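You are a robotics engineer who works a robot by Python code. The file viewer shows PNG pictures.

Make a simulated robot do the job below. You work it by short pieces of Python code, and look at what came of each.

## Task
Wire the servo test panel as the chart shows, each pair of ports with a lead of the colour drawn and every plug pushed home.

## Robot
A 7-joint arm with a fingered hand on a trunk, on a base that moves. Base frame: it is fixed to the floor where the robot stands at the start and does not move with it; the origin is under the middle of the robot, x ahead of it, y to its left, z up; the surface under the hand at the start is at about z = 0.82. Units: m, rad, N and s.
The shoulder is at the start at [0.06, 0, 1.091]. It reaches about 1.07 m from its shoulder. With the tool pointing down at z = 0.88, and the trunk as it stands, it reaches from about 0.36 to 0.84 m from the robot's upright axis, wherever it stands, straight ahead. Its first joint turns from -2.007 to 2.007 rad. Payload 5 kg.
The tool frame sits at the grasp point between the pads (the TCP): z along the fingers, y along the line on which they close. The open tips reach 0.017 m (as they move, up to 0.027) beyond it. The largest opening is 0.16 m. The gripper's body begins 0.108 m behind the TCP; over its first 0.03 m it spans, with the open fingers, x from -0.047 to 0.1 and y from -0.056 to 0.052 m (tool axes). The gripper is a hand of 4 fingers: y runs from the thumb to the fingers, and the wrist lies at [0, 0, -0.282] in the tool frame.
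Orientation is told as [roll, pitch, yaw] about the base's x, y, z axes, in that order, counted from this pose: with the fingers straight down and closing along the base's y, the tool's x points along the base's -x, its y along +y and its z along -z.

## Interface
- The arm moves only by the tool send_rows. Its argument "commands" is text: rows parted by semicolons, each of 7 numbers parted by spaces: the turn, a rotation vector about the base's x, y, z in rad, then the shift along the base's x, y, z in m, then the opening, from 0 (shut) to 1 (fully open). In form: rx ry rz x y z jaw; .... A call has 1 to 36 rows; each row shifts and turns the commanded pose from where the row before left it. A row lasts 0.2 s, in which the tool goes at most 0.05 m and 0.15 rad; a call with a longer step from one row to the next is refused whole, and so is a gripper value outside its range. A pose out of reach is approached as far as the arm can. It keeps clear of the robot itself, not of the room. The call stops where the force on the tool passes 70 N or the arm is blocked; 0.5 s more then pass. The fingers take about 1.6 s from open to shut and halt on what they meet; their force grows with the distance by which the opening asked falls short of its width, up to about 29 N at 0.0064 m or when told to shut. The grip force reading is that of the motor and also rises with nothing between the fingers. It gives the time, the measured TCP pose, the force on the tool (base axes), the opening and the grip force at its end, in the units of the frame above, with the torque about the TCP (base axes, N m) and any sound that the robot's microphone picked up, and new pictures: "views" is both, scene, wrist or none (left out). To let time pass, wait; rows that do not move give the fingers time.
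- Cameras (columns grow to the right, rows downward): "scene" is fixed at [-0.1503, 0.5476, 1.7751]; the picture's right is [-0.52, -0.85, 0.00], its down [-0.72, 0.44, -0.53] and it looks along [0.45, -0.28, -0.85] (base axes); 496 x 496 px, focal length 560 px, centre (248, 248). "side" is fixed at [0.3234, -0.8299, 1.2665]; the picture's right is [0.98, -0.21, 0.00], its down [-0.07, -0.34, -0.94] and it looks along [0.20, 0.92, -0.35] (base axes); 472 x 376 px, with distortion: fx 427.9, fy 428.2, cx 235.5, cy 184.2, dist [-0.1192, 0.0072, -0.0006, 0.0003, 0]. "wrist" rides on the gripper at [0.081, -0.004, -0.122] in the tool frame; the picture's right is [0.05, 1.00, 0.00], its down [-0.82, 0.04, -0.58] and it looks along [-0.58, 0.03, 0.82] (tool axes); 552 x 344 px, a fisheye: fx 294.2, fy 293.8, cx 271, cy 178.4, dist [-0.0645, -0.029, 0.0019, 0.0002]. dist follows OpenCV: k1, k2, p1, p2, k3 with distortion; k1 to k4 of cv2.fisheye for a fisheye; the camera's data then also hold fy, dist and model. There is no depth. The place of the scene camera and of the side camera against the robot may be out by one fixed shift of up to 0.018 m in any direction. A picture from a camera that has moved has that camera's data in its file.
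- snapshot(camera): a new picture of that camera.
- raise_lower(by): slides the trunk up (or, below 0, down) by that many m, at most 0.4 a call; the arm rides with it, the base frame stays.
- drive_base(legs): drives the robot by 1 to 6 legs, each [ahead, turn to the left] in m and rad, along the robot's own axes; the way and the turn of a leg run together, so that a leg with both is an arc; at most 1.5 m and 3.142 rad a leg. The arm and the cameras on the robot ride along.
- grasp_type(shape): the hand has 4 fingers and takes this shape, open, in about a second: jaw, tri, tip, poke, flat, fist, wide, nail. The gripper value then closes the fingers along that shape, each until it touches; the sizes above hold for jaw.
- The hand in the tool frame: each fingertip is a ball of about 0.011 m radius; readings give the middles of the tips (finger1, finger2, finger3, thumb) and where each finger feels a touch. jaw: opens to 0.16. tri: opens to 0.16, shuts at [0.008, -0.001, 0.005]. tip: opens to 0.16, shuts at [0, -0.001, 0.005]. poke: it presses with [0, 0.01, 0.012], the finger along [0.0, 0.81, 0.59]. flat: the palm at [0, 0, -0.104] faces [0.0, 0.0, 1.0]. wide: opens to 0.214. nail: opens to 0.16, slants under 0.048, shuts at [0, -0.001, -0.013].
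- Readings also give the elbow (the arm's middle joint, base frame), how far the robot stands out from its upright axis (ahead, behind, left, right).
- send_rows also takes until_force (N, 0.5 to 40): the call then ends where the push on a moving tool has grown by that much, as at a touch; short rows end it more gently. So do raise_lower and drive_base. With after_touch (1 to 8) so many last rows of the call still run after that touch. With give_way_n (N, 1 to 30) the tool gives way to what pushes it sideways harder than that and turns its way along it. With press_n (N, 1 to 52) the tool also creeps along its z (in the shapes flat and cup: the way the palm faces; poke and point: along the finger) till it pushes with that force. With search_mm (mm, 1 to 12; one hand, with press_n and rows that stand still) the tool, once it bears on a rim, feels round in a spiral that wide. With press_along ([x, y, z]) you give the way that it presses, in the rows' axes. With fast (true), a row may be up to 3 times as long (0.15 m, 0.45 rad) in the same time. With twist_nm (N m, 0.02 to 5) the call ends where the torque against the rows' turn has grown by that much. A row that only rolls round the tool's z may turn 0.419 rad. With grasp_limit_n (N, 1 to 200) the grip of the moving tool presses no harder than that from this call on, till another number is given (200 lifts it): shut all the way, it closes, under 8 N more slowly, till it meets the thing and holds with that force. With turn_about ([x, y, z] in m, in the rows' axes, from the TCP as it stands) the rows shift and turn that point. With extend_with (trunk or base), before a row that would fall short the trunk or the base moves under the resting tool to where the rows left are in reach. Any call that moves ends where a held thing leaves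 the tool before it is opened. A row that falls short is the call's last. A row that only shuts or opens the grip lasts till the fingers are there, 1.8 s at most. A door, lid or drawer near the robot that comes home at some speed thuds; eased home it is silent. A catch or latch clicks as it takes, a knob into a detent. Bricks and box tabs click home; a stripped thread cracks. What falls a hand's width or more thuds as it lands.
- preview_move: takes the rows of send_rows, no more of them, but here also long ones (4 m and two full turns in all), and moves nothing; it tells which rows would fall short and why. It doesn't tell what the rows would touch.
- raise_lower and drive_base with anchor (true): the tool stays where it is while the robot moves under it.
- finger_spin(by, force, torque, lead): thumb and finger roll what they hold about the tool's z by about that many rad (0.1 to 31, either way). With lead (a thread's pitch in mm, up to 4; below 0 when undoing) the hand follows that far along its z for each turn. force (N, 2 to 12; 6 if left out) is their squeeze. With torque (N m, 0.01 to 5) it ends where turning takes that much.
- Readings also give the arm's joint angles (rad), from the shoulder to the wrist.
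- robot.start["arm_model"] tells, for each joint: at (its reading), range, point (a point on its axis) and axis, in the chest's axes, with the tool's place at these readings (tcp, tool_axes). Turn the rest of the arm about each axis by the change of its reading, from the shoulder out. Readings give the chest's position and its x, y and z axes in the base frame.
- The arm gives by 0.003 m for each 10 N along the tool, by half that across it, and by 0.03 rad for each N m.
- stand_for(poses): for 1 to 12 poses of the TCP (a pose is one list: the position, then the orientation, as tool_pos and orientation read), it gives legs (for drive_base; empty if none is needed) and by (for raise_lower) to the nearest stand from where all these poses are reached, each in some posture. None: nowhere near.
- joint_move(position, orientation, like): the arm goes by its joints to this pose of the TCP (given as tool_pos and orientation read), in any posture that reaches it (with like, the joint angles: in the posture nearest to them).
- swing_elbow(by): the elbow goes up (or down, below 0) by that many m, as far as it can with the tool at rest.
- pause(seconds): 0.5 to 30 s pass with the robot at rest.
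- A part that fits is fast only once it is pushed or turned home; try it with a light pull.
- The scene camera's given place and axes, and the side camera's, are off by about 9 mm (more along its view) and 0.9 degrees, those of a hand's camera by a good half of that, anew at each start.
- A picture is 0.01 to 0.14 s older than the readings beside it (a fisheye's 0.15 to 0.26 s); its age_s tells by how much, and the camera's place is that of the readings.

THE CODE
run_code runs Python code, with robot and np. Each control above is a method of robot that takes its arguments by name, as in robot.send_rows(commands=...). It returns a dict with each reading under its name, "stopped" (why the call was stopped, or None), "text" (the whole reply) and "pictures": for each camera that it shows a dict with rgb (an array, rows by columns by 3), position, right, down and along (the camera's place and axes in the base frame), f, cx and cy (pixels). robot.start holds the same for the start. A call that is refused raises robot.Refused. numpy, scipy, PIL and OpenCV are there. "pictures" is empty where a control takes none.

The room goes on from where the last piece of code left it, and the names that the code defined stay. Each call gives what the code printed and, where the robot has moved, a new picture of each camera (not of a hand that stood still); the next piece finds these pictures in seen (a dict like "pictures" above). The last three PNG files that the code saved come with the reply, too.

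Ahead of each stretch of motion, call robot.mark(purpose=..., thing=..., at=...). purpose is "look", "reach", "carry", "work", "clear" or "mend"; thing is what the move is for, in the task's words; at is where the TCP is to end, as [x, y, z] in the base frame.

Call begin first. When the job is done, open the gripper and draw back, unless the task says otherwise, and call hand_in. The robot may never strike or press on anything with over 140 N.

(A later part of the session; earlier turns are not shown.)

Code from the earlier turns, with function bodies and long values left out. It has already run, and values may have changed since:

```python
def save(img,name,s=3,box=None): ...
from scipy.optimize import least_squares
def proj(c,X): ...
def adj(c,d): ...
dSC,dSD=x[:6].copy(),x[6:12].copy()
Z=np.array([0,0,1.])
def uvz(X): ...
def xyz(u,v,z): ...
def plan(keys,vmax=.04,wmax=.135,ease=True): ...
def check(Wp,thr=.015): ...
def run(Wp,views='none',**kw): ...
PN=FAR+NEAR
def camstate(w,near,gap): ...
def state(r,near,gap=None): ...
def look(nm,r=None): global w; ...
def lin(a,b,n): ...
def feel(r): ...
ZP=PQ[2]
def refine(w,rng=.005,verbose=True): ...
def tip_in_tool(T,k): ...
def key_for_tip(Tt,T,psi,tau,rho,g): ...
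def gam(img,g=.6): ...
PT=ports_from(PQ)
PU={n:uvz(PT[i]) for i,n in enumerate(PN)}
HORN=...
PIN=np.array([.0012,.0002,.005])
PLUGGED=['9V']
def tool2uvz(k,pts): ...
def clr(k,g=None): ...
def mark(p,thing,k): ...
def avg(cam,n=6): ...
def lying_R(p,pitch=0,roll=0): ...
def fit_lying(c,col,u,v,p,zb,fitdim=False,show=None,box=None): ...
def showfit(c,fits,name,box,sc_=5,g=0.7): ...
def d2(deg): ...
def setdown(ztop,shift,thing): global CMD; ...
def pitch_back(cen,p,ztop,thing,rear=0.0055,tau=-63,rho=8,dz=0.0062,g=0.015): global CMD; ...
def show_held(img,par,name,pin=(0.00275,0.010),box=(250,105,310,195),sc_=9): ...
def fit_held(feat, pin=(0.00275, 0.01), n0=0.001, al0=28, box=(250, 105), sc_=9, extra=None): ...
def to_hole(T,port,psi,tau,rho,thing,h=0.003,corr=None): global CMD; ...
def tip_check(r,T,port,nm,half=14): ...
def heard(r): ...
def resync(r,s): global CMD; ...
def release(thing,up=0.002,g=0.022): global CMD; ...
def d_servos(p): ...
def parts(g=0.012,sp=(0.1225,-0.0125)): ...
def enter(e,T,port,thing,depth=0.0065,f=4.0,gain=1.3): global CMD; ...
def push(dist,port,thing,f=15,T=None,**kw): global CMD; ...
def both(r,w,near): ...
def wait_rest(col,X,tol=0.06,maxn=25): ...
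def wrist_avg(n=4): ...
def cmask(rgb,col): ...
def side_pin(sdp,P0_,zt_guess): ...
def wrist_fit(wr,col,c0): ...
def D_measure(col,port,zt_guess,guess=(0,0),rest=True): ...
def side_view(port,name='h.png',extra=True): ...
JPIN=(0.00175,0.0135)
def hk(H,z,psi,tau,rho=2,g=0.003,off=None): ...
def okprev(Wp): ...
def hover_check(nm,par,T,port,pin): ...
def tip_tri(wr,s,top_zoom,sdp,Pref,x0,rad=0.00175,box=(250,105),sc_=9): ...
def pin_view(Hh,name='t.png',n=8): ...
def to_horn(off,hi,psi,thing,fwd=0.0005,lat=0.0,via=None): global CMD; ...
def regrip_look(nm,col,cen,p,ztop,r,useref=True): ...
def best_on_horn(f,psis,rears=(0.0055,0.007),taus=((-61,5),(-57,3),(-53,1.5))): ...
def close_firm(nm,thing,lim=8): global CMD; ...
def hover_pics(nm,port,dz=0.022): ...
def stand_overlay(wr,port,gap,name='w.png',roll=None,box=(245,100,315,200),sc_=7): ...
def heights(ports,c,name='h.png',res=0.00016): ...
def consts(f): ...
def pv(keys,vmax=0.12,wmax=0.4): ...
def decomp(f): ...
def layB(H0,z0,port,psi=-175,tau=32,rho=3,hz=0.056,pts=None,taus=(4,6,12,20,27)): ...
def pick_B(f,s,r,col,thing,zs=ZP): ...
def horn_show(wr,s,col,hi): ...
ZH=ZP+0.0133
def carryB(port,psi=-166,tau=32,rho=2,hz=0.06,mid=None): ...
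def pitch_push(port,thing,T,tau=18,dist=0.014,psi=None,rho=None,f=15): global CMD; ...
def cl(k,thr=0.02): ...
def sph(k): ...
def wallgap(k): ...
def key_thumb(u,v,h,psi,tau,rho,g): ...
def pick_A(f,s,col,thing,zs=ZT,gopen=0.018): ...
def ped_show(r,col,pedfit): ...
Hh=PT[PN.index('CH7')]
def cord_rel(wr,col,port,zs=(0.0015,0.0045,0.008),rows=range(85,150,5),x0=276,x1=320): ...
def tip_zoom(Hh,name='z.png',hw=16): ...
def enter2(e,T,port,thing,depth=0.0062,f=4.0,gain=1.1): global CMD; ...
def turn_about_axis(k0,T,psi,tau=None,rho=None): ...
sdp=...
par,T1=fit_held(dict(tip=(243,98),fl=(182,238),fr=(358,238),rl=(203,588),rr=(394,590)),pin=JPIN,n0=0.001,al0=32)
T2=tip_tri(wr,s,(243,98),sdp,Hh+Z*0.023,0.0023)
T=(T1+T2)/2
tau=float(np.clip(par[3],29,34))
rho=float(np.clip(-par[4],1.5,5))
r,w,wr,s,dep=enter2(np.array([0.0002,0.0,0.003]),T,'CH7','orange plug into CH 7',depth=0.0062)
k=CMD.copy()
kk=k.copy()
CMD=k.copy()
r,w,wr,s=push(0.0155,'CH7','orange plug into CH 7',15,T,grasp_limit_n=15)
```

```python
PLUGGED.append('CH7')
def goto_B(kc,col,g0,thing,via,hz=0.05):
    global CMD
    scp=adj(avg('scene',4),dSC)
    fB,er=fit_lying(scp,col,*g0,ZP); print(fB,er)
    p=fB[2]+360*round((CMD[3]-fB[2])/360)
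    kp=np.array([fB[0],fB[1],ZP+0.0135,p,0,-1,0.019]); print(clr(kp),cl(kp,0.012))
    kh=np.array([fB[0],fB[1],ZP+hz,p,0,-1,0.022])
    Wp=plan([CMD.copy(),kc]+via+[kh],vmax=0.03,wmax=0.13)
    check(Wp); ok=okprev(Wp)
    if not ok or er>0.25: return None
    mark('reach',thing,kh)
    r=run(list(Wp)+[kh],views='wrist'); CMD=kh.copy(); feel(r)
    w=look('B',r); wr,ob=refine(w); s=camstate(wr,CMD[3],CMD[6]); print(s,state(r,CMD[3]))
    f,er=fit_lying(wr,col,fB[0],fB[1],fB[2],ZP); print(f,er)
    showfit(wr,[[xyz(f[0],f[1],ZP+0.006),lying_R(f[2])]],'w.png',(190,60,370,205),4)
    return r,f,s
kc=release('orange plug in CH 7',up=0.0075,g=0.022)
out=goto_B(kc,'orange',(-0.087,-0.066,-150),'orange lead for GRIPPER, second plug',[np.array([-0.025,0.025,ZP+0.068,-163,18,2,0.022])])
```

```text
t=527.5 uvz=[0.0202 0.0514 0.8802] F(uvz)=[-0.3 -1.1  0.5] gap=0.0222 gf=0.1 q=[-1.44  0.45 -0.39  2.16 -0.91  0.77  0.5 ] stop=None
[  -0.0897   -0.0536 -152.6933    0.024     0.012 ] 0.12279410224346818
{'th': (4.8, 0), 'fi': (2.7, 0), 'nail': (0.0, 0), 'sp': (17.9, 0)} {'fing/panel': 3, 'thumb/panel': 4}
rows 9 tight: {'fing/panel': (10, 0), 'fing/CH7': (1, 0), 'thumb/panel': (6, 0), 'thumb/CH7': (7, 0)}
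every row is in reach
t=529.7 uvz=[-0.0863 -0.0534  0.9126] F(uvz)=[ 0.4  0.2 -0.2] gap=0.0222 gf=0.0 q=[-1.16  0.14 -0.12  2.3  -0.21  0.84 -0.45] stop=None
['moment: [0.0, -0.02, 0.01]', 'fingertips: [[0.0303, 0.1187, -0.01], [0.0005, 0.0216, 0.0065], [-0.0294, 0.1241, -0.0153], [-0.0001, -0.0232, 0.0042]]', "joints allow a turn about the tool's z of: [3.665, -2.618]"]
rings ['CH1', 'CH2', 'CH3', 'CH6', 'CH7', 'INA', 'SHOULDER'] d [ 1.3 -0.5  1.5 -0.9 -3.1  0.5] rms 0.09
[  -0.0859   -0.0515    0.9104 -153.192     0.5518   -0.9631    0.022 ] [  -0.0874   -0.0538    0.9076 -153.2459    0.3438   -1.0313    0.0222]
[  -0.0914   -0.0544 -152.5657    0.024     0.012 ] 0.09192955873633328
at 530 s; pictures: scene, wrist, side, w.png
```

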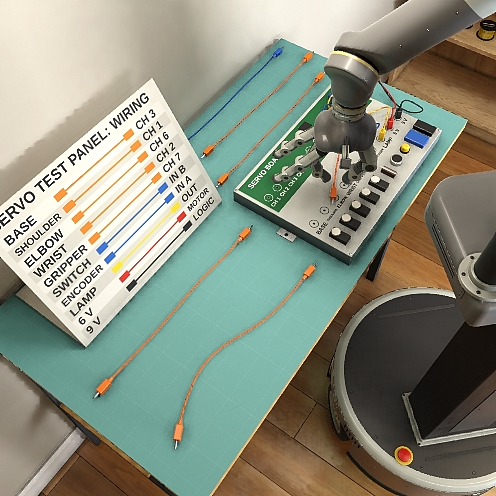

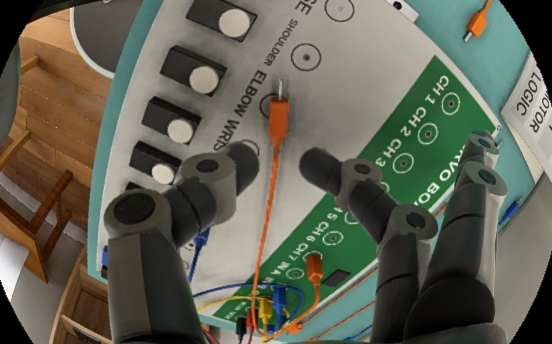

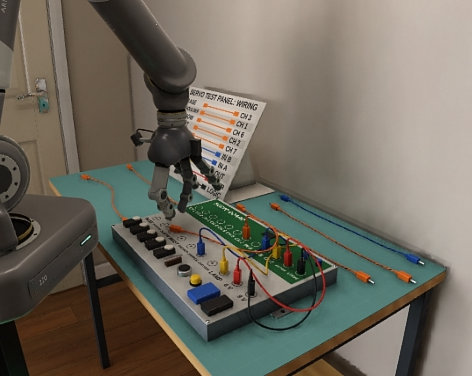

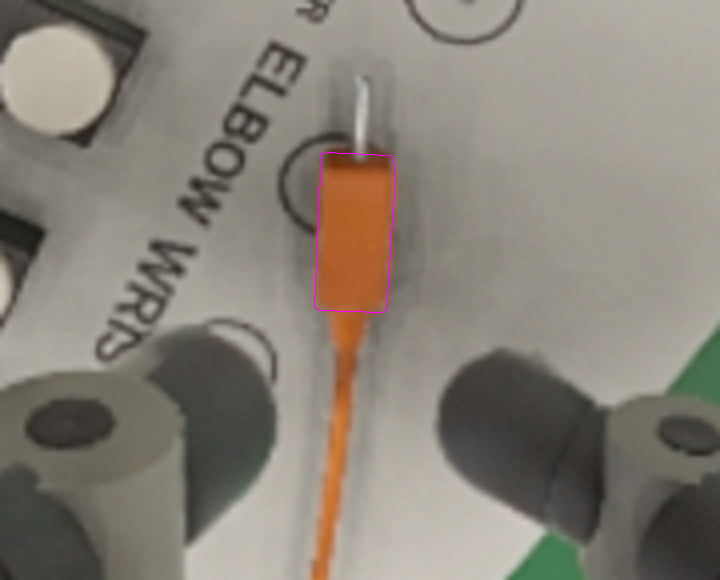

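```python
r,f,s=out
thing='orange lead for GRIPPER, second plug'
r,off=pick_B(f,s,r,'orange',thing)
if 0.009<r['finger_gap']<0.014 and r['grasp_force']>2.5 and abs(off[0])<0.004:
    r,wr,s,cen=to_horn(off,2,-95,thing,lat=-0.002)
    print(s,state(r,CMD[3]),CMD,HORN[2])
    fc=horn_show(wr,s,'orange',2)
```

```text
t=532.0 uvz=[-0.09   -0.0556  0.8733] F(uvz)=[ 1.1 -0.8  3.6] gap=0.0111 gf=4.2 q=[-1.15  0.23 -0.1   2.32 -0.16  0.71 -0.42] stop=None
['moment: [-0.13, 0.09, -0.02]', 'fingertips: [[0.03, 0.1157, -0.0074], [-0.0006, 0.0134, 0.0057], [-0.03, 0.115, -0.0066], [-0.0001, -0.0186, 0.0045]]', 'touch: [-, [0.0003, 0.0055, 0.0052], -, [0.0019, -0.0149, 0.0153]]', "joints allow a turn about the tool's z of: [3.665, -3.316]"]
[  -0.0917   -0.0553    0.8701 -152.6984    0.2111   -1.2479    0.007 ] [  -0.091    -0.0561    0.8683 -152.8439    0.2292   -1.3178    0.0111] [  -0.094    -0.0559    0.867  -152.5657    0.       -1.        0.007 ]
[  -0.0915   -0.0558 -153.0665    0.024     0.012 ] 0.19187520715623765
off [ 0.0001  0.0006 -0.368 ]
t=534.8 uvz=[-0.0942 -0.1097  0.8932] F(uvz)=[-0.1 -0.6  0.5] gap=0.0104 gf=3.8 q=[-1.05  0.07  0.07  2.46 -0.23  0.72 -1.3 ] stop=None
['moment: [-0.02, -0.02, 0.0]', 'fingertips: [[0.0302, 0.105, -0.0012], [0.0007, 0.0149, 0.006], [-0.0307, 0.1054, -0.0009], [0.0001, -0.0181, 0.0045]]', 'touch: [-, [-0.0004, 0.0058, 0.0063], -, [0.0006, -0.0059, 0.0067]]', "joints allow a turn about the tool's z of: [3.665, -1.396]"]
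rings ['CH1', 'CH2', 'CH3', 'CH4', 'CH5', 'CH6', 'BASE', 'ELBOW', 'ENCODER', 'LAMP', '6V'] d [-0.3  0.1  1.6  0.6  1.2 -0.9] rms 0.27
[ -0.0946  -0.1096   0.8897 -95.3709   0.0457  -1.1209   0.007 ] [ -0.0944  -0.1108   0.8882 -95.2599   0.1719  -1.2032   0.0104] [ -0.0971  -0.111    0.8875 -95.       0.      -1.       0.007 ] [-0.0944 -0.11    0.8696]
plug [ -0.0946  -0.1104 -95.6286] rms 0.20 rel horn mm [-0.2 -0.4] bottom above horn 6.4
at 535 s; pictures: scene, wrist, side, w.png
```

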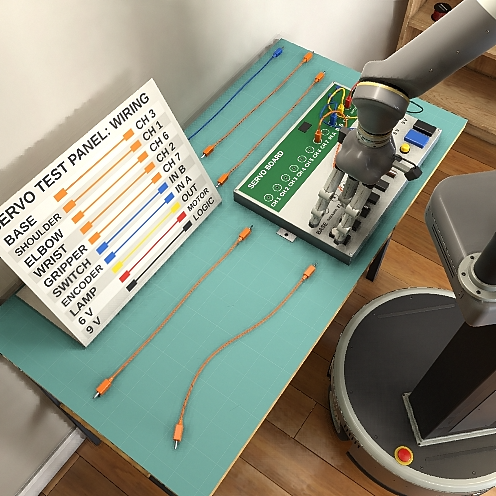

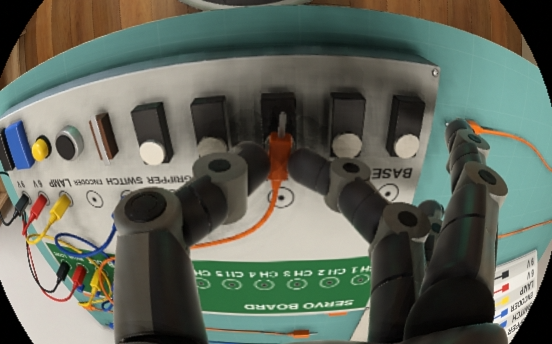

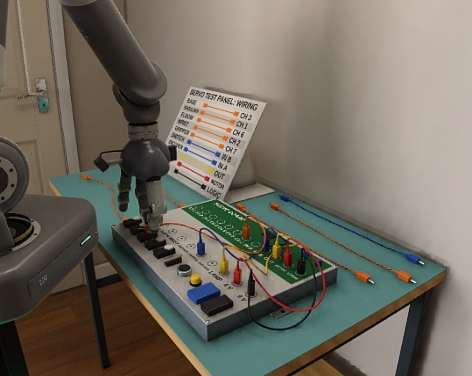

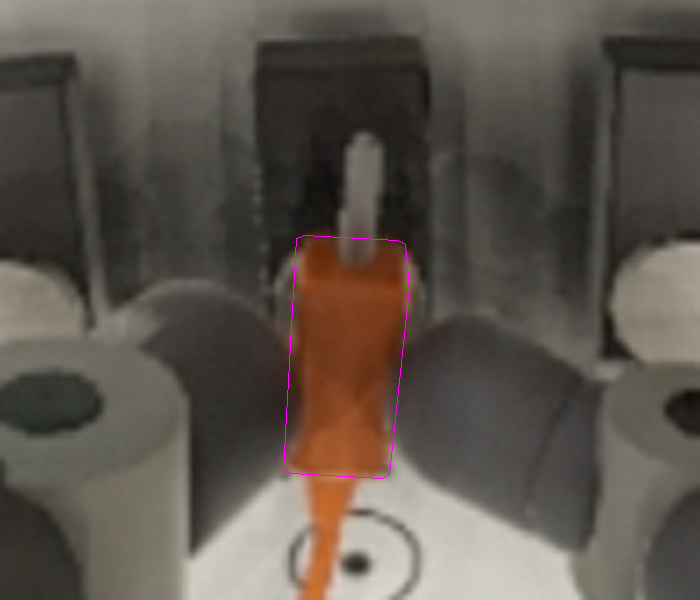

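```python
shift=np.array([-0.0014,0.0])
cen=fc[:2]+shift+0.75*(CMD[:2]-s[:2])
kt=np.array([*(cen-0.0065*d2(-98)),ZH+0.007,-98,-59,5,0.016]); print(clr(kt),cl(kt,0.012)); res_=pv([CMD.copy(),kt],vmax=0.03,wmax=0.13)
if 'every row is in reach' in res_[1]:
    r=setdown(ZH,shift,thing)
    r=pitch_back(cen,-98,ZH,thing,rear=0.0062,tau=-59,rho=5,dz=0.007,g=0.0155)
    out=regrip_look('o5Br','orange',cen,-103,ZH,r,useref=False); print(CMD)
```

```text
{'th': (-1.2, 0), 'fi': (2.4, 0), 'nail': (2.5, 0), 'sp': (2.8, 0)} {'fing/panel': 10, 'fing/servos': 3, 'thumb/panel': 7, 'thumb/servos': -1, 'thd/servos': 7, 'sp3/panel': 7, 'sp3d/panel': 11}
every row is in reach
t=535.7 uvz=[-0.0967 -0.11    0.8886] F(uvz)=[ 0.6 -0.4  3.5] gap=0.0101 gf=4.3 q=[-1.05  0.08  0.08  2.47 -0.22  0.7  -1.28] stop=None
['moment: [0.01, 0.02, -0.04]', 'fingertips: [[0.0302, 0.105, -0.0012], [0.0007, 0.0149, 0.006], [-0.0307, 0.1054, -0.0009], [0.0001, -0.0181, 0.0045]]', 'touch: [-, [0.0001, 0.0058, 0.0057], -, [0.0005, -0.0057, 0.0063]]', "joints allow a turn about the tool's z of: [3.665, -1.571]"]
t=538.4 uvz=[-0.0935 -0.1007  0.8792] F(uvz)=[ 0.1  0.3 -0.5] gap=0.0143 gf=0.1 q=[-0.84  0.8   0.06  1.76 -0.4   1.92 -2.11] stop=None
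['moment: [-0.01, 0.0, 0.02]', 'fingertips: [[0.029, 0.1241, -0.0155], [0.0, 0.018, 0.0068], [-0.0303, 0.1253, -0.0155], [0.0013, -0.0196, 0.0043]]', 'touch: [-, -, -, [-0.0039, -0.0244, 0.0066]]', "joints allow a turn about the tool's z of: [6.283, -1.571]"]
plug [  -0.1003   -0.113  -112.6015] rms 0.15 from rear 2.6 left -1.2 above axis 2.3 relyaw -14.6
[ -0.0971  -0.1056   0.8768 -98.     -59.       5.       0.0155]
at 538 s; pictures: scene, wrist, side, w.png
```

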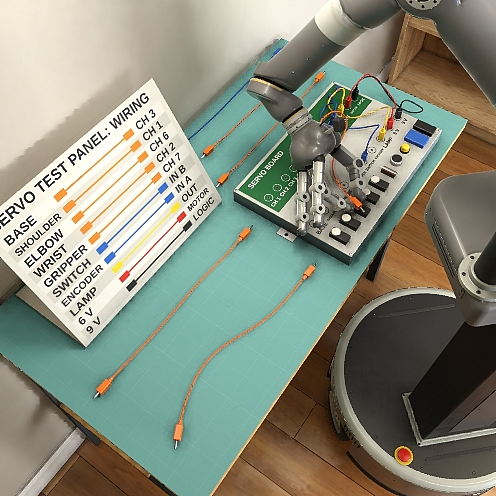

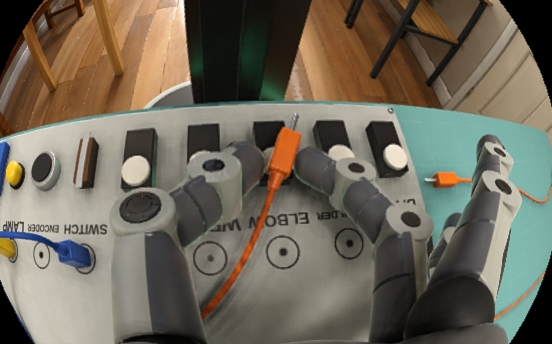

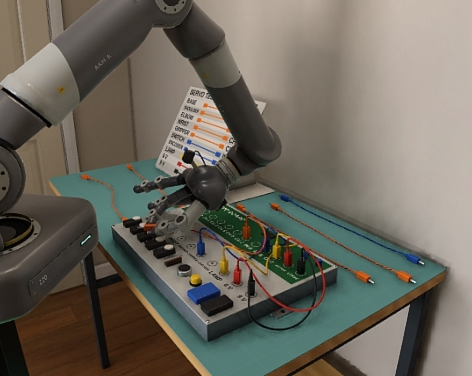

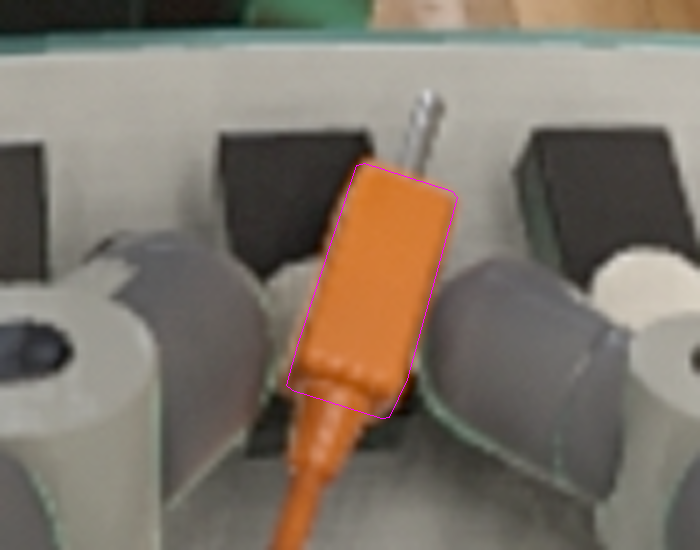

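```python
w=look('x'); wr,ob=refine(w); s=camstate(wr,CMD[3],CMD[6]); st=state(r,CMD[3]); print(s,st)
f,er=fit_lying(wr,'orange',-0.099,-0.112,-112,ZH); print(f,er)
print('now',clr(np.r_[(s[:3]+st[:3])/2,s[3:]]))
res_=[]
for psi in (-102,-105,-108,-111):
    for tau,rho in ((-59,5),(-56,3),(-53,1.5),(-50,0)):
        for rear in (0.005,0.0065):
            for dz in (0.008,0.009,0.010):
                uv=f[:2]-(0.012-rear)*d2(f[2])
                k=np.array([uv[0],uv[1],ZH+dz,psi,tau,rho,0.015])
                c1=clr(k); k2=k.copy(); k2[6]=0.011; c2=clr(k2)
                m=min(min(v[0] for v in c1.values()),min(v[0] for v in c2.values()))
                res_.append((m,psi,tau,rho,rear,dz,c1,c2))
for dz in (0.008,0.009,0.010):
    for psi in (-102,-105,-108,-111):
        b=max([x for x in res_ if x[5]==dz and x[1]==psi],key=lambda x:x[0]); print(b)
```

```text
rings ['SHOULDER', 'ELBOW', 'WRIST', 'SWITCH', 'ENCODER'] d [ 1.2 -0.5  0.2 -0.6 -0.6 -1.7] rms 0.06
[ -0.0947  -0.1037   0.8786 -98.1153 -58.6575   4.7962   0.0155] [ -0.0945  -0.1055   0.8777 -98.0803 -58.7205   4.8503   0.0143]
[  -0.0995   -0.1122 -112.7176    0.024     0.012 ] 0.14660979192819054
now {'th': (0.2, 4), 'fi': (1.8, 0), 'nail': (3.9, 0), 'sp': (3.9, 0)}
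(-1.3, -102, -53, 1.5, 0.005, 0.008, {'th': (-0.2, 0), 'fi': (1.8, 0), 'nail': (4.4, 0), 'sp': (-0.4, 0)}, {'th': (-1.3, 0), 'fi': (0.6, 0), 'nail': (4.5, 0), 'sp': (-0.4, 0)})
(-1.5, -105, -53, 1.5, 0.005, 0.008, {'th': (-0.3, 0), 'fi': (1.6, 0), 'nail': (4.4, 0), 'sp': (-0.4, 0)}, {'th': (-1.5, 0), 'fi': (0.4, 0), 'nail': (4.5, 0), 'sp': (-0.4, 0)})
(-1.6, -108, -53, 1.5, 0.005, 0.008, {'th': (-0.5, 0), 'fi': (1.5, 0), 'nail': (4.4, 0), 'sp': (-0.4, 0)}, {'th': (-1.6, 0), 'fi': (0.3, 0), 'nail': (4.5, 0), 'sp': (-0.4, 0)})
(-1.7, -111, -53, 1.5, 0.005, 0.008, {'th': (-0.6, 0), 'fi': (1.3, 0), 'nail': (4.4, 0), 'sp': (-0.4, 0)}, {'th': (-1.7, 0), 'fi': (0.2, 0), 'nail': (4.5, 0), 'sp': (-0.4, 0)})
(-0.5, -102, -53, 1.5, 0.005, 0.009, {'th': (0.6, 0), 'fi': (2.6, 0), 'nail': (5.4, 0), 'sp': (0.6, 0)}, {'th': (-0.5, 0), 'fi': (1.4, 0), 'nail': (5.5, 0), 'sp': (0.6, 0)})
(-0.7, -105, -53, 1.5, 0.005, 0.009, {'th': (0.4, 0), 'fi': (2.4, 0), 'nail': (5.4, 0), 'sp': (0.6, 0)}, {'th': (-0.7, 0), 'fi': (1.3, 0), 'nail': (5.5, 0), 'sp': (0.6, 0)})
(-0.8, -108, -53, 1.5, 0.005, 0.009, {'th': (0.3, 0), 'fi': (2.2, 0), 'nail': (5.4, 0), 'sp': (0.6, 0)}, {'th': (-0.8, 0), 'fi': (1.2, 0), 'nail': (5.5, 0), 'sp': (0.6, 0)})
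(-0.9, -111, -53, 1.5, 0.005, 0.009, {'th': (0.1, 0), 'fi': (2.1, 0), 'nail': (5.4, 0), 'sp': (0.6, 0)}, {'th': (-0.9, 0), 'fi': (1.0, 0), 'nail': (5.5, 0), 'sp': (0.6, 0)})
(0.3, -102, -53, 1.5, 0.005, 0.01, {'th': (1.3, 0), 'fi': (3.4, 0), 'nail': (6.4, 0), 'sp': (1.6, 0)}, {'th': (0.3, 0), 'fi': (2.3, 0), 'nail': (6.5, 0), 'sp': (1.6, 0)})
(0.2, -105, -53, 1.5, 0.005, 0.01, {'th': (1.2, 0), 'fi': (3.2, 0), 'nail': (6.4, 0), 'sp': (1.6, 0)}, {'th': (0.2, 0), 'fi': (2.2, 0), 'nail': (6.5, 0), 'sp': (1.6, 0)})
(0.1, -108, -53, 1.5, 0.005, 0.01, {'th': (1.1, 0), 'fi': (3.1, 0), 'nail': (6.4, 0), 'sp': (1.6, 0)}, {'th': (0.1, 0), 'fi': (2.1, 0), 'nail': (6.5, 0), 'sp': (1.6, 0)})
(0.1, -111, -50, 0, 0.005, 0.01, {'th': (1.4, 0), 'fi': (2.6, 0), 'nail': (6.9, 0), 'sp': (0.1, 0)}, {'th': (0.5, 0), 'fi': (1.6, 0), 'nail': (6.9, 0), 'sp': (0.1, 0)})
at 538 s; pictures: none, as the robot has not moved
```

```python
k=CMD.copy(); k[:2]+=np.array([-0.0018,-0.0032]); k[3:6]=(-106,-56,3); k[2]+=0.0003
mark('reach',thing,k)
r=run(list(lin(CMD,k,2))+[k,k],views='wrist'); CMD=k.copy(); feel(r)
out=regrip_look('o5Br','orange',f[:2],f[2],ZH,r,useref=True)
```

```text
t=539.3 uvz=[-0.0954 -0.1036  0.88  ] F(uvz)=[ 0.4 -0.3  0.7] gap=0.0153 gf=0.0 q=[-0.83  0.75  0.02  1.83 -0.28  1.82 -2.  ] stop=None
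['moment: [-0.01, 0.04, 0.0]', 'fingertips: [[0.029, 0.1241, -0.0155], [0.0, 0.018, 0.0068], [-0.0303, 0.1253, -0.0155], [0.0009, -0.0211, 0.0039]]', 'touch: [-, -, -, [-0.0049, -0.0117, 0.0079]]', "joints allow a turn about the tool's z of: [6.283, -1.745]"]
rings ['SHOULDER', 'ELBOW', 'WRIST', 'ENCODER', 'LAMP'] d [ 1.3 -0.   0.5  0.8 -0.2  4.5] rms 0.03
plug [  -0.0999   -0.1117 -114.2715] rms 0.13 from rear 6.7 left -1.8 above axis 3.1 relyaw -8.3
at 539 s; pictures: scene, wrist, side, w.png
```

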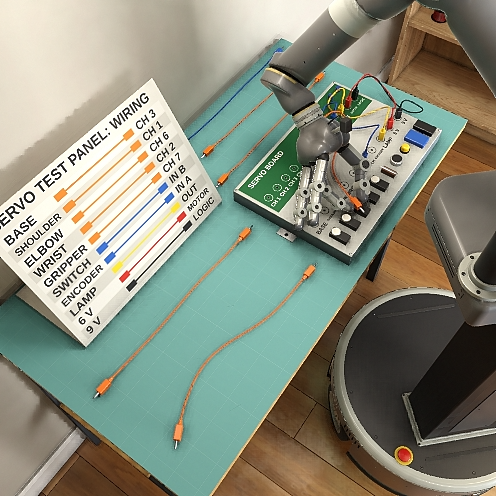

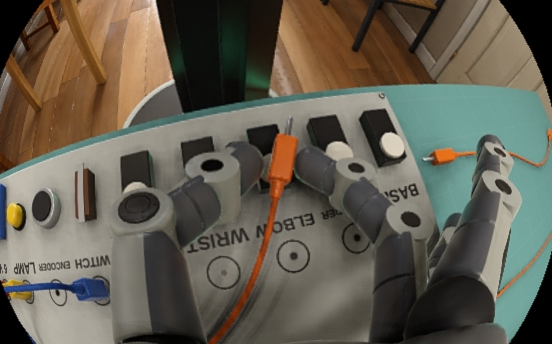

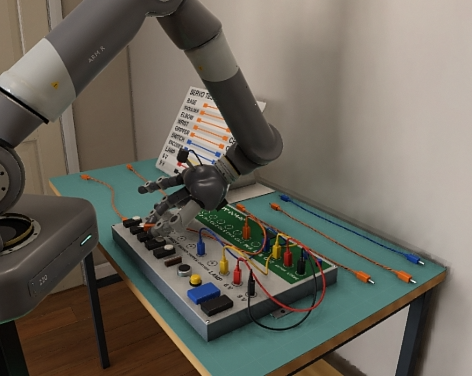

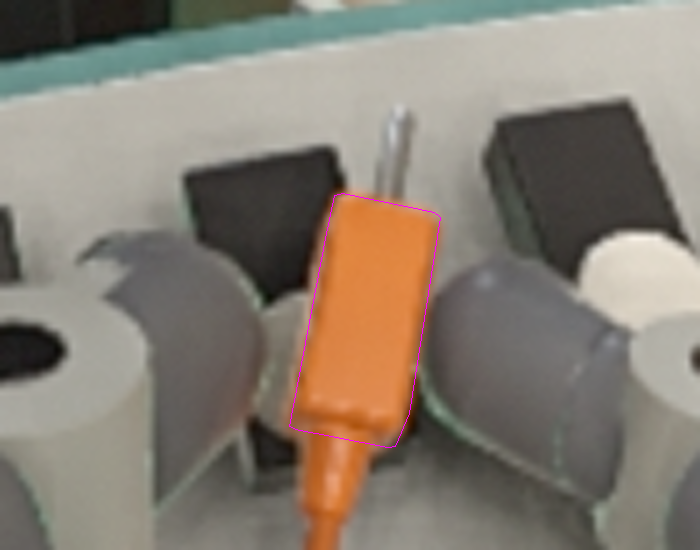

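```python
r,w=close_firm('o5Bf',thing)
```

```text
t=540.8 uvz=[-0.0957 -0.1042  0.8816] F(uvz)=[-0.1 -0.1  4.2] gap=0.0125 gf=8.0 q=[-0.83  0.74  0.02  1.83 -0.28  1.82 -2.01] stop=None
['moment: [0.39, -0.02, -0.03]', 'fingertips: [[0.0299, 0.0993, 0.0024], [0.0002, 0.0115, 0.0058], [-0.031, 0.1094, -0.0037], [-0.0006, -0.0187, 0.0041]]', 'touch: [-, [0.0015, 0.0036, 0.0055], [-0.036, 0.1085, 0.0016], [-0.0014, -0.0099, 0.0052]]', "joints allow a turn about the tool's z of: [6.283, -1.745]"]
at 541 s; pictures: scene, wrist, side, w2.png
```

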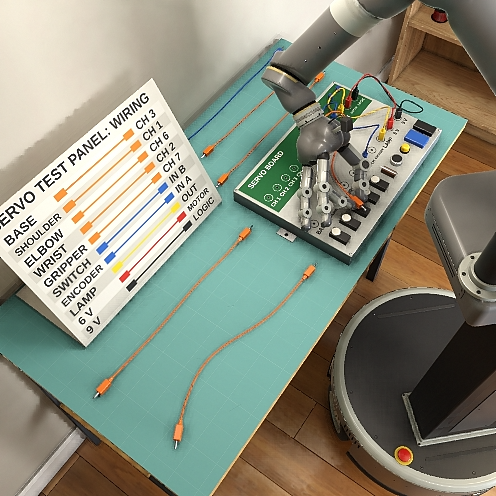

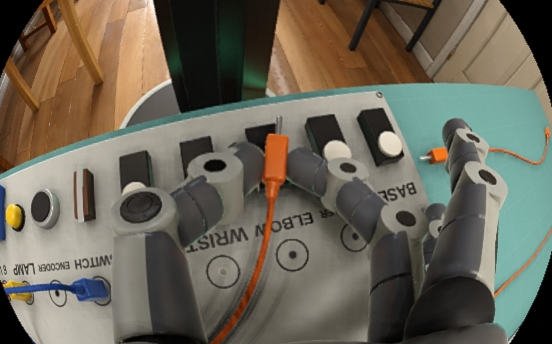

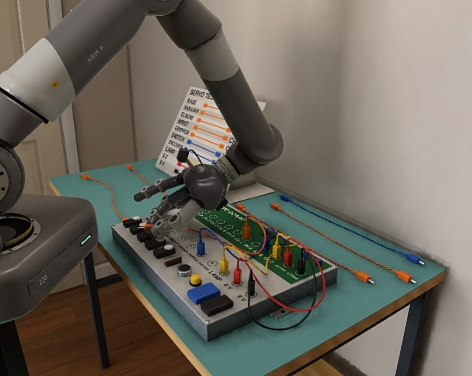

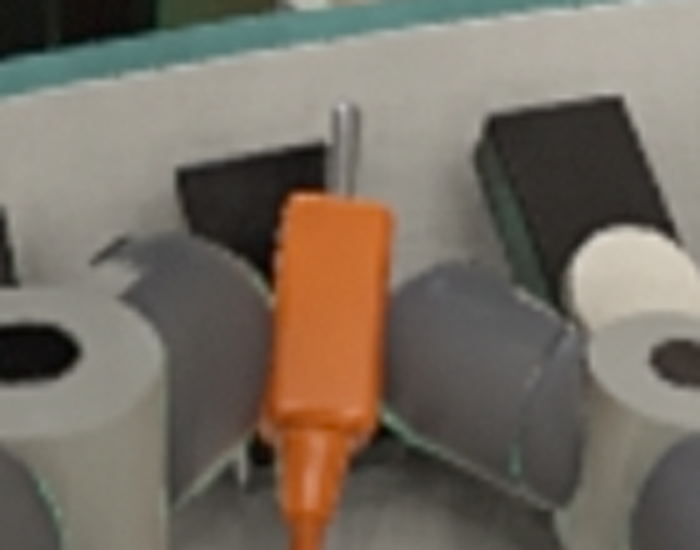

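```python
ks=carryB('GRIPPER',psi=-158,tau=33,rho=3,mid=[(-0.06,-0.08,0.10,-118,-32),(-0.005,-0.05,0.15,-138,-2),(0.015,-0.045,0.125,-152,21)])
Wp=plan(ks,vmax=0.026,wmax=0.12)
check(Wp); ok=okprev(Wp); print(ok)
if ok:
    mark('carry','orange plug to GRIPPER',ks[-1])
    r=run(list(Wp)+[ks[-1]],views='wrist'); CMD=ks[-1].copy(); feel(r)
    w,wr,s,sdp=hover_pics('o5Bh','GRIPPER')
```

```text
rows 20 tight: {'fing/panel': (10, 0), 'fing/servos': (3, 0), 'thumb/panel': (8, 0), 'thumb/servos': (-2, 0), 'f2d/servos': (12, 0), 'thd/servos': (8, 0), 'sp3/panel': (-10, 0), 'sp3d/panel': (3, 0)}
every row is in reach
True
t=545.5 uvz=[-0.0136 -0.0608  0.9228] F(uvz)=[-0.2 -1.  -0.7] gap=0.0054 gf=2.4 q=[-1.    0.13  0.3   2.46 -1.16  0.96  0.6 ] stop=None
['moment: [0.01, 0.03, 0.0]', 'fingertips: [[0.0303, 0.1135, -0.0064], [0.0002, 0.0121, 0.0052], [-0.03, 0.1145, -0.0055], [0.0014, -0.0168, 0.0035]]', 'touch: [-, [0.0003, 0.0073, 0.0066], -, [0.0003, -0.0049, 0.0056]]', "joints allow a turn about the tool's z of: [2.269, -3.491]"]
rings ['CH2', 'CH3', 'CH4', 'CH5', 'CH6', 'INA', 'WRIST', 'GRIPPER', 'SWITCH', 'ENCODER'] d [ 0.3  0.7  1.  -1.1 -1.4  0.8] rms 0.10
[  -0.0113   -0.059     0.919  -158.3685   33.002     2.8355    0.005 ] [  -0.0121   -0.0597    0.918  -158.4289   32.9288    2.6939    0.0054]
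side axis [0.47 0.88] centre col 740 12.5 px/mm; z=0 at row 735
at 546 s; pictures: scene, wrist, side, w.png
```

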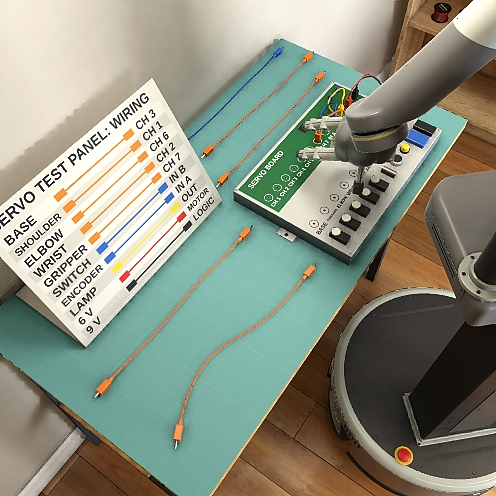

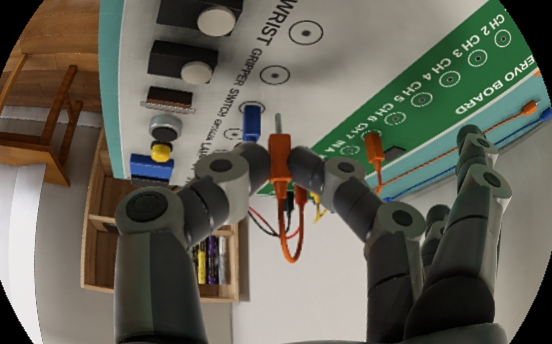

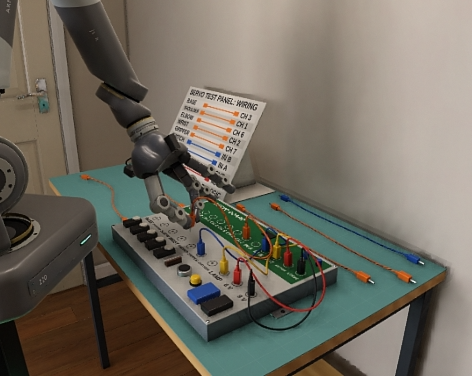

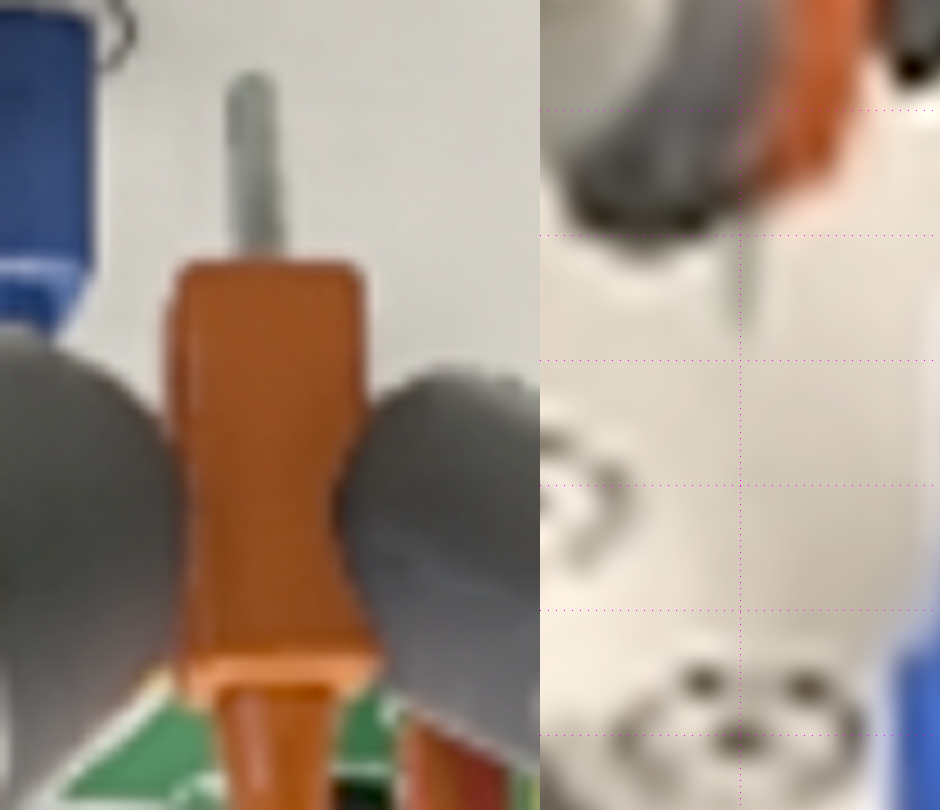

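```python
Hh=PT[PN.index('GRIPPER')]
par,T1=fit_held(dict(tip=(251,69),fl=(180,265),fr=(360,263),rl=(186,660),rr=(384,660),rb=706),pin=JPIN,n0=0.001,al0=42)
print(tool2uvz(s,[T1+PIN])[0]-PU['GRIPPER'])
T2=tip_tri(wr,s,(251,69),sdp,Hh+Z*0.032,0.0001)
show_held(wr['rgb'],par,'t.png',pin=JPIN)
q=proj(sdp,Hh+Z*0.06).ravel(); box=(int(q[0])-30,int(q[1])-32,int(q[0])+36,int(q[1])+28)
save(gam(np.clip(sdp['rgb'],0,255).astype(np.uint8),0.7),'p.png',12,box)
```

```text
par [ 3.2  0.2  1.6 46.5 -3.6  3.4] sd [0.4 0.2 0.6 0.8 0.3 1.8] tip [ 0.0217 -0.0015  0.0191] res [ 2.3  0.1 -1.  -1.1  0.9 -0.1  0.8  1.2 -0.8  0.1 -3.9 -2.1  0.8  0.4]
[-0.0057 -0.0021  0.0347]
tip [-0.0134 -0.0593  0.8871] rel ref [-0.6  0.4 -1.3] T [ 0.0191 -0.0011  0.0256] len 32.0 ang 36.8
at 546 s; pictures: t.png, p.png
```

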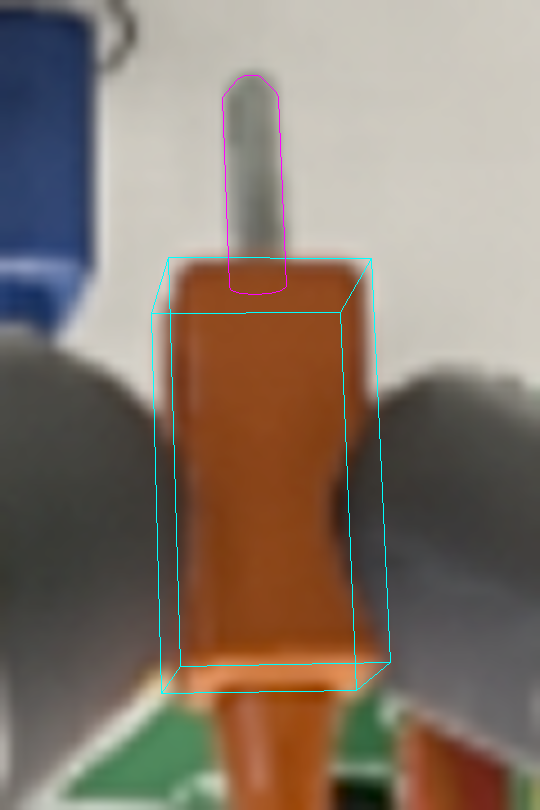

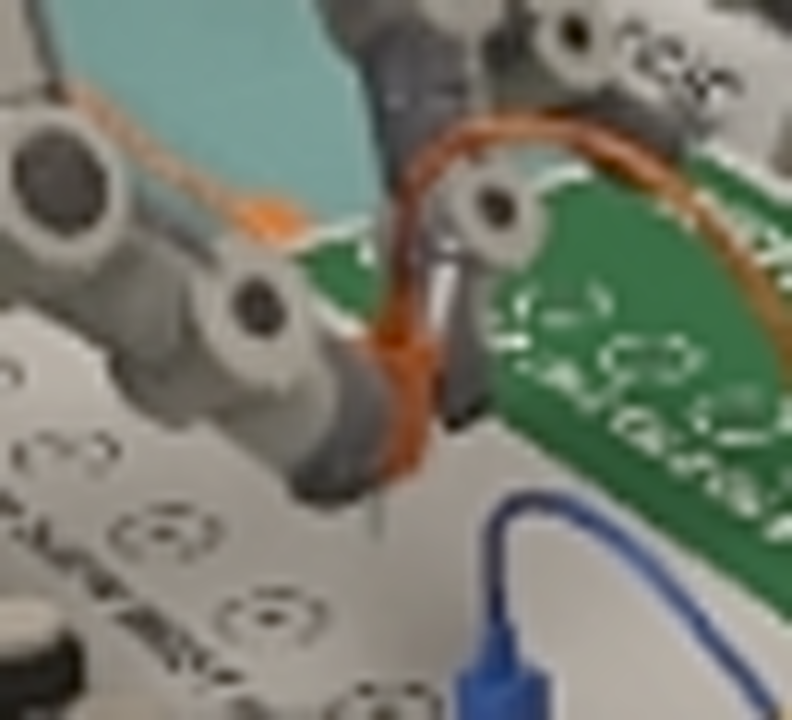

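```python
T=T2.copy()
kk=key_for_tip(T,Hh+0.003*Z,-158,42,3,CMD[6]); k2=kk.copy(); k2[2]-=0.009; check([kk,k2])
n_,t=pv([CMD.copy(),kk,k2],vmax=0.012,wmax=0.1)
if 'every row is in reach' in t:
    r=to_hole(T,'GRIPPER',-158,42,3,'orange plug to GRIPPER',corr=np.array([-0.0012,-0.0004,-0.0005]),h=0.004); feel(r)
    w,wr,s,e=tip_check(r,T,'GRIPPER','o5Bt'); print(state(r,CMD[3]),CMD)
    tip_zoom(Hh)
```

```text
rows 1 tight: {'sp1/panel': (2, 1)}
every row is in reach
t=547.2 uvz=[-0.0175 -0.0619  0.898 ] F(uvz)=[ 0.4 -0.8  0.2] gap=0.0058 gf=3.8 q=[-1.14  0.29  0.28  2.46 -1.39  1.1   0.88] stop=None
['moment: [0.02, 0.02, 0.01]', 'fingertips: [[0.0288, 0.1113, -0.0051], [0.0002, 0.0121, 0.0052], [-0.03, 0.1109, -0.0048], [0.0014, -0.0168, 0.0035]]', 'touch: [-, [0.0006, 0.006, 0.0068], -, [0.0001, -0.0062, 0.0051]]', "joints allow a turn about the tool's z of: [2.094, -3.84]"]
rings ['CH2', 'CH3', 'CH4', 'CH5', 'CH6', 'ELBOW', 'WRIST', 'GRIPPER', 'SWITCH'] d [-0.2  0.2  0.3  0.8 -2.5  1. ] rms 0.05
state [  -0.0148   -0.061     0.8941 -158.3231   42.1224    3.2699    0.005 ] tip err mm [0.5 0.5 5.8]
[  -0.0154   -0.0606    0.8935 -158.3483   42.0165    3.1099    0.0058] [  -0.0165   -0.0618    0.8918 -158.       42.        3.        0.005 ]
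hole px [289 186] side axis [0.47 0.88] 18 px/mm centre col 864
at 547 s; pictures: scene, wrist, side, t.png, z.png
```

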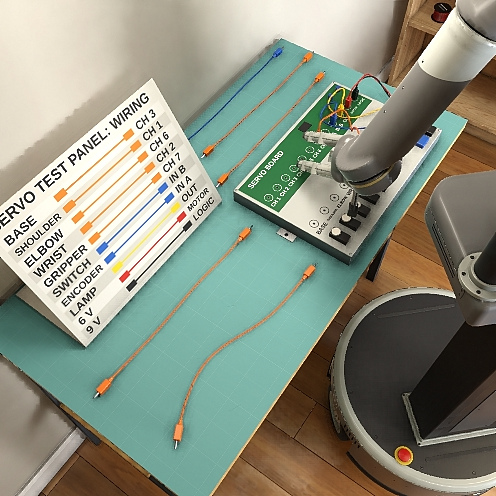

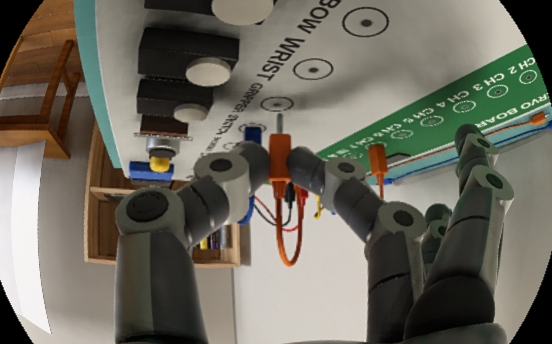

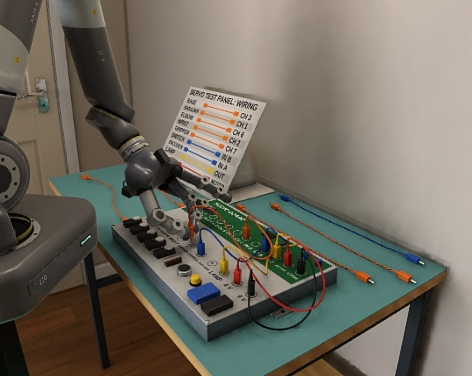

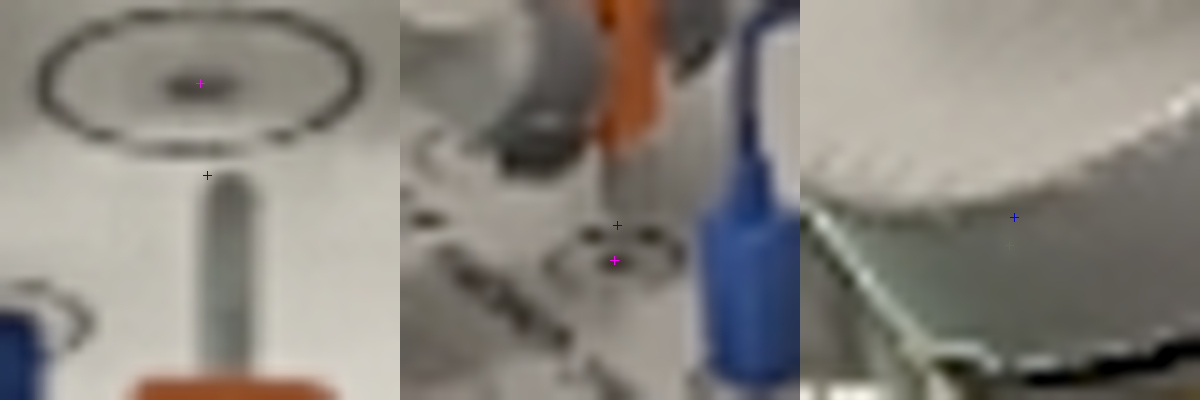

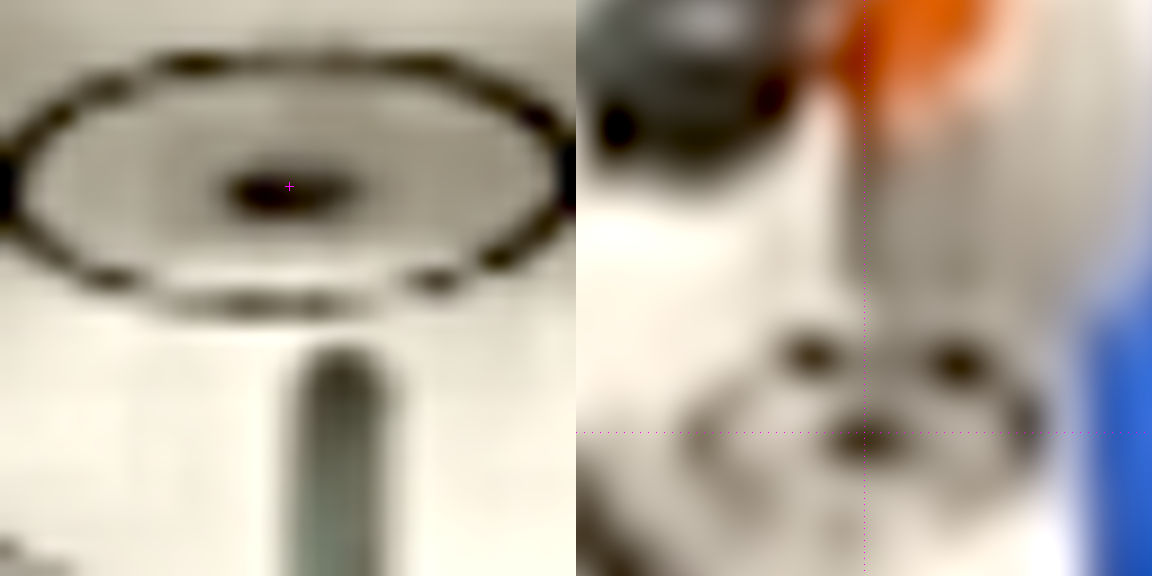

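```python
def tip_err(wr,Hh,pin_top,hole_w,side_pin,side_hole,sz=None):
    # pin_top, hole_w: px in the 18x wrist zoom; side_pin, side_hole: (col,row) in the side zoom
    sd=adj(robot.snapshot(camera='side')['pictures']['side'],dSD)
    dd=Hh-sd['position']; n=np.array([dd[0],dd[1],0]); tanel=-dd[2]/np.linalg.norm(n); n/=np.linalg.norm(n); e=np.array([n[1],-n[0],0])
    qh=proj(wr,Hh).ravel(); dpx=(np.array(pin_top,float)-np.array(hole_w,float))/18
    def rs(x):
        C=Hh+x/1000+Z*0.00175
        q=proj(wr,C).ravel()-qh; rp=0.00175*294/np.linalg.norm(C-wr['position'])
        o=[(q[0]-dpx[0])/0.3,(q[1]-rp-dpx[1])/0.5,(x@e-(side_pin[0]-side_hole[0])/18)/0.3]
        if side_pin[1] is not None: o.append((x[2]+(x@n)*tanel-(side_hole[1]-side_pin[1])/18)/0.8)
        return o
    so=least_squares(rs,[0,0,3.])
    E=uvz(Hh+so.x/1000)-uvz(Hh); print('tip err mm',np.round(E*1000,2),'res',np.round(so.fun,1))
    return E
E=tip_err(wr,Hh,(342,345),(288,194),(869,290),(864,437))
E=tip_err(wr,Hh,(342,345),(288,194),(860,295),(864,437))
print(tip_in_tool(Hh+(xyz(*E)-xyz(0,0,0)),s))
```

```text
tip err mm [-1.45  0.96  6.36] res [ 0.2  0.4 -0.4 -1.1]
tip err mm [-1.89  0.71  6.51] res [ 0.1  0.1 -0.1 -0.4]
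[0.0203 0.     0.0237]
at 547 s; pictures: none, as the robot has not moved
```

```python
T=np.array([0.0202,0.0,0.0239])
k=CMD.copy(); k[:2]+=np.array([0.0017,-0.0008])*1.05; k[2]-=0.0036
mark('carry','orange plug to GRIPPER',k)
r=run([CMD,(CMD+k)/2,k,k],views='wrist'); CMD=k.copy(); feel(r)
w,wr,s,e=tip_check(r,T,'GRIPPER','o5Bt'); print(state(r,CMD[3]),CMD)
tip_zoom(Hh)
```

```text
t=547.9 uvz=[-0.0145 -0.0636  0.8941] F(uvz)=[ 0.7 -0.9  0. ] gap=0.0058 gf=2.1 q=[-1.14  0.3   0.28  2.47 -1.39  1.1   0.89] stop=None
['moment: [-0.03, 0.0, -0.03]', 'fingertips: [[0.0288, 0.1113, -0.0051], [0.0002, 0.0121, 0.0052], [-0.03, 0.1109, -0.0048], [0.0014, -0.0168, 0.0035]]', 'touch: [-, [0.0002, 0.0065, 0.0059], -, [0.0001, -0.0062, 0.0048]]', "joints allow a turn about the tool's z of: [2.094, -3.84]"]
rings ['CH2', 'CH3', 'CH4', 'CH5', 'CH6', 'ELBOW', 'WRIST', 'GRIPPER', 'SWITCH'] d [-0.7  0.4  0.9  3.  -2.4  0. ] rms 0.06
state [  -0.0135   -0.0615    0.8923 -158.3643   42.0581    3.2807    0.005 ] tip err mm [-0.4  0.3  4.6]
[  -0.0124   -0.0623    0.8896 -158.3483   42.0165    3.1099    0.0058] [  -0.0147   -0.0626    0.8882 -158.       42.        3.        0.005 ]
hole px [302 185] side axis [0.47 0.88] 18 px/mm centre col 864
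at 548 s; pictures: scene, wrist, side, t.png, z.png
```

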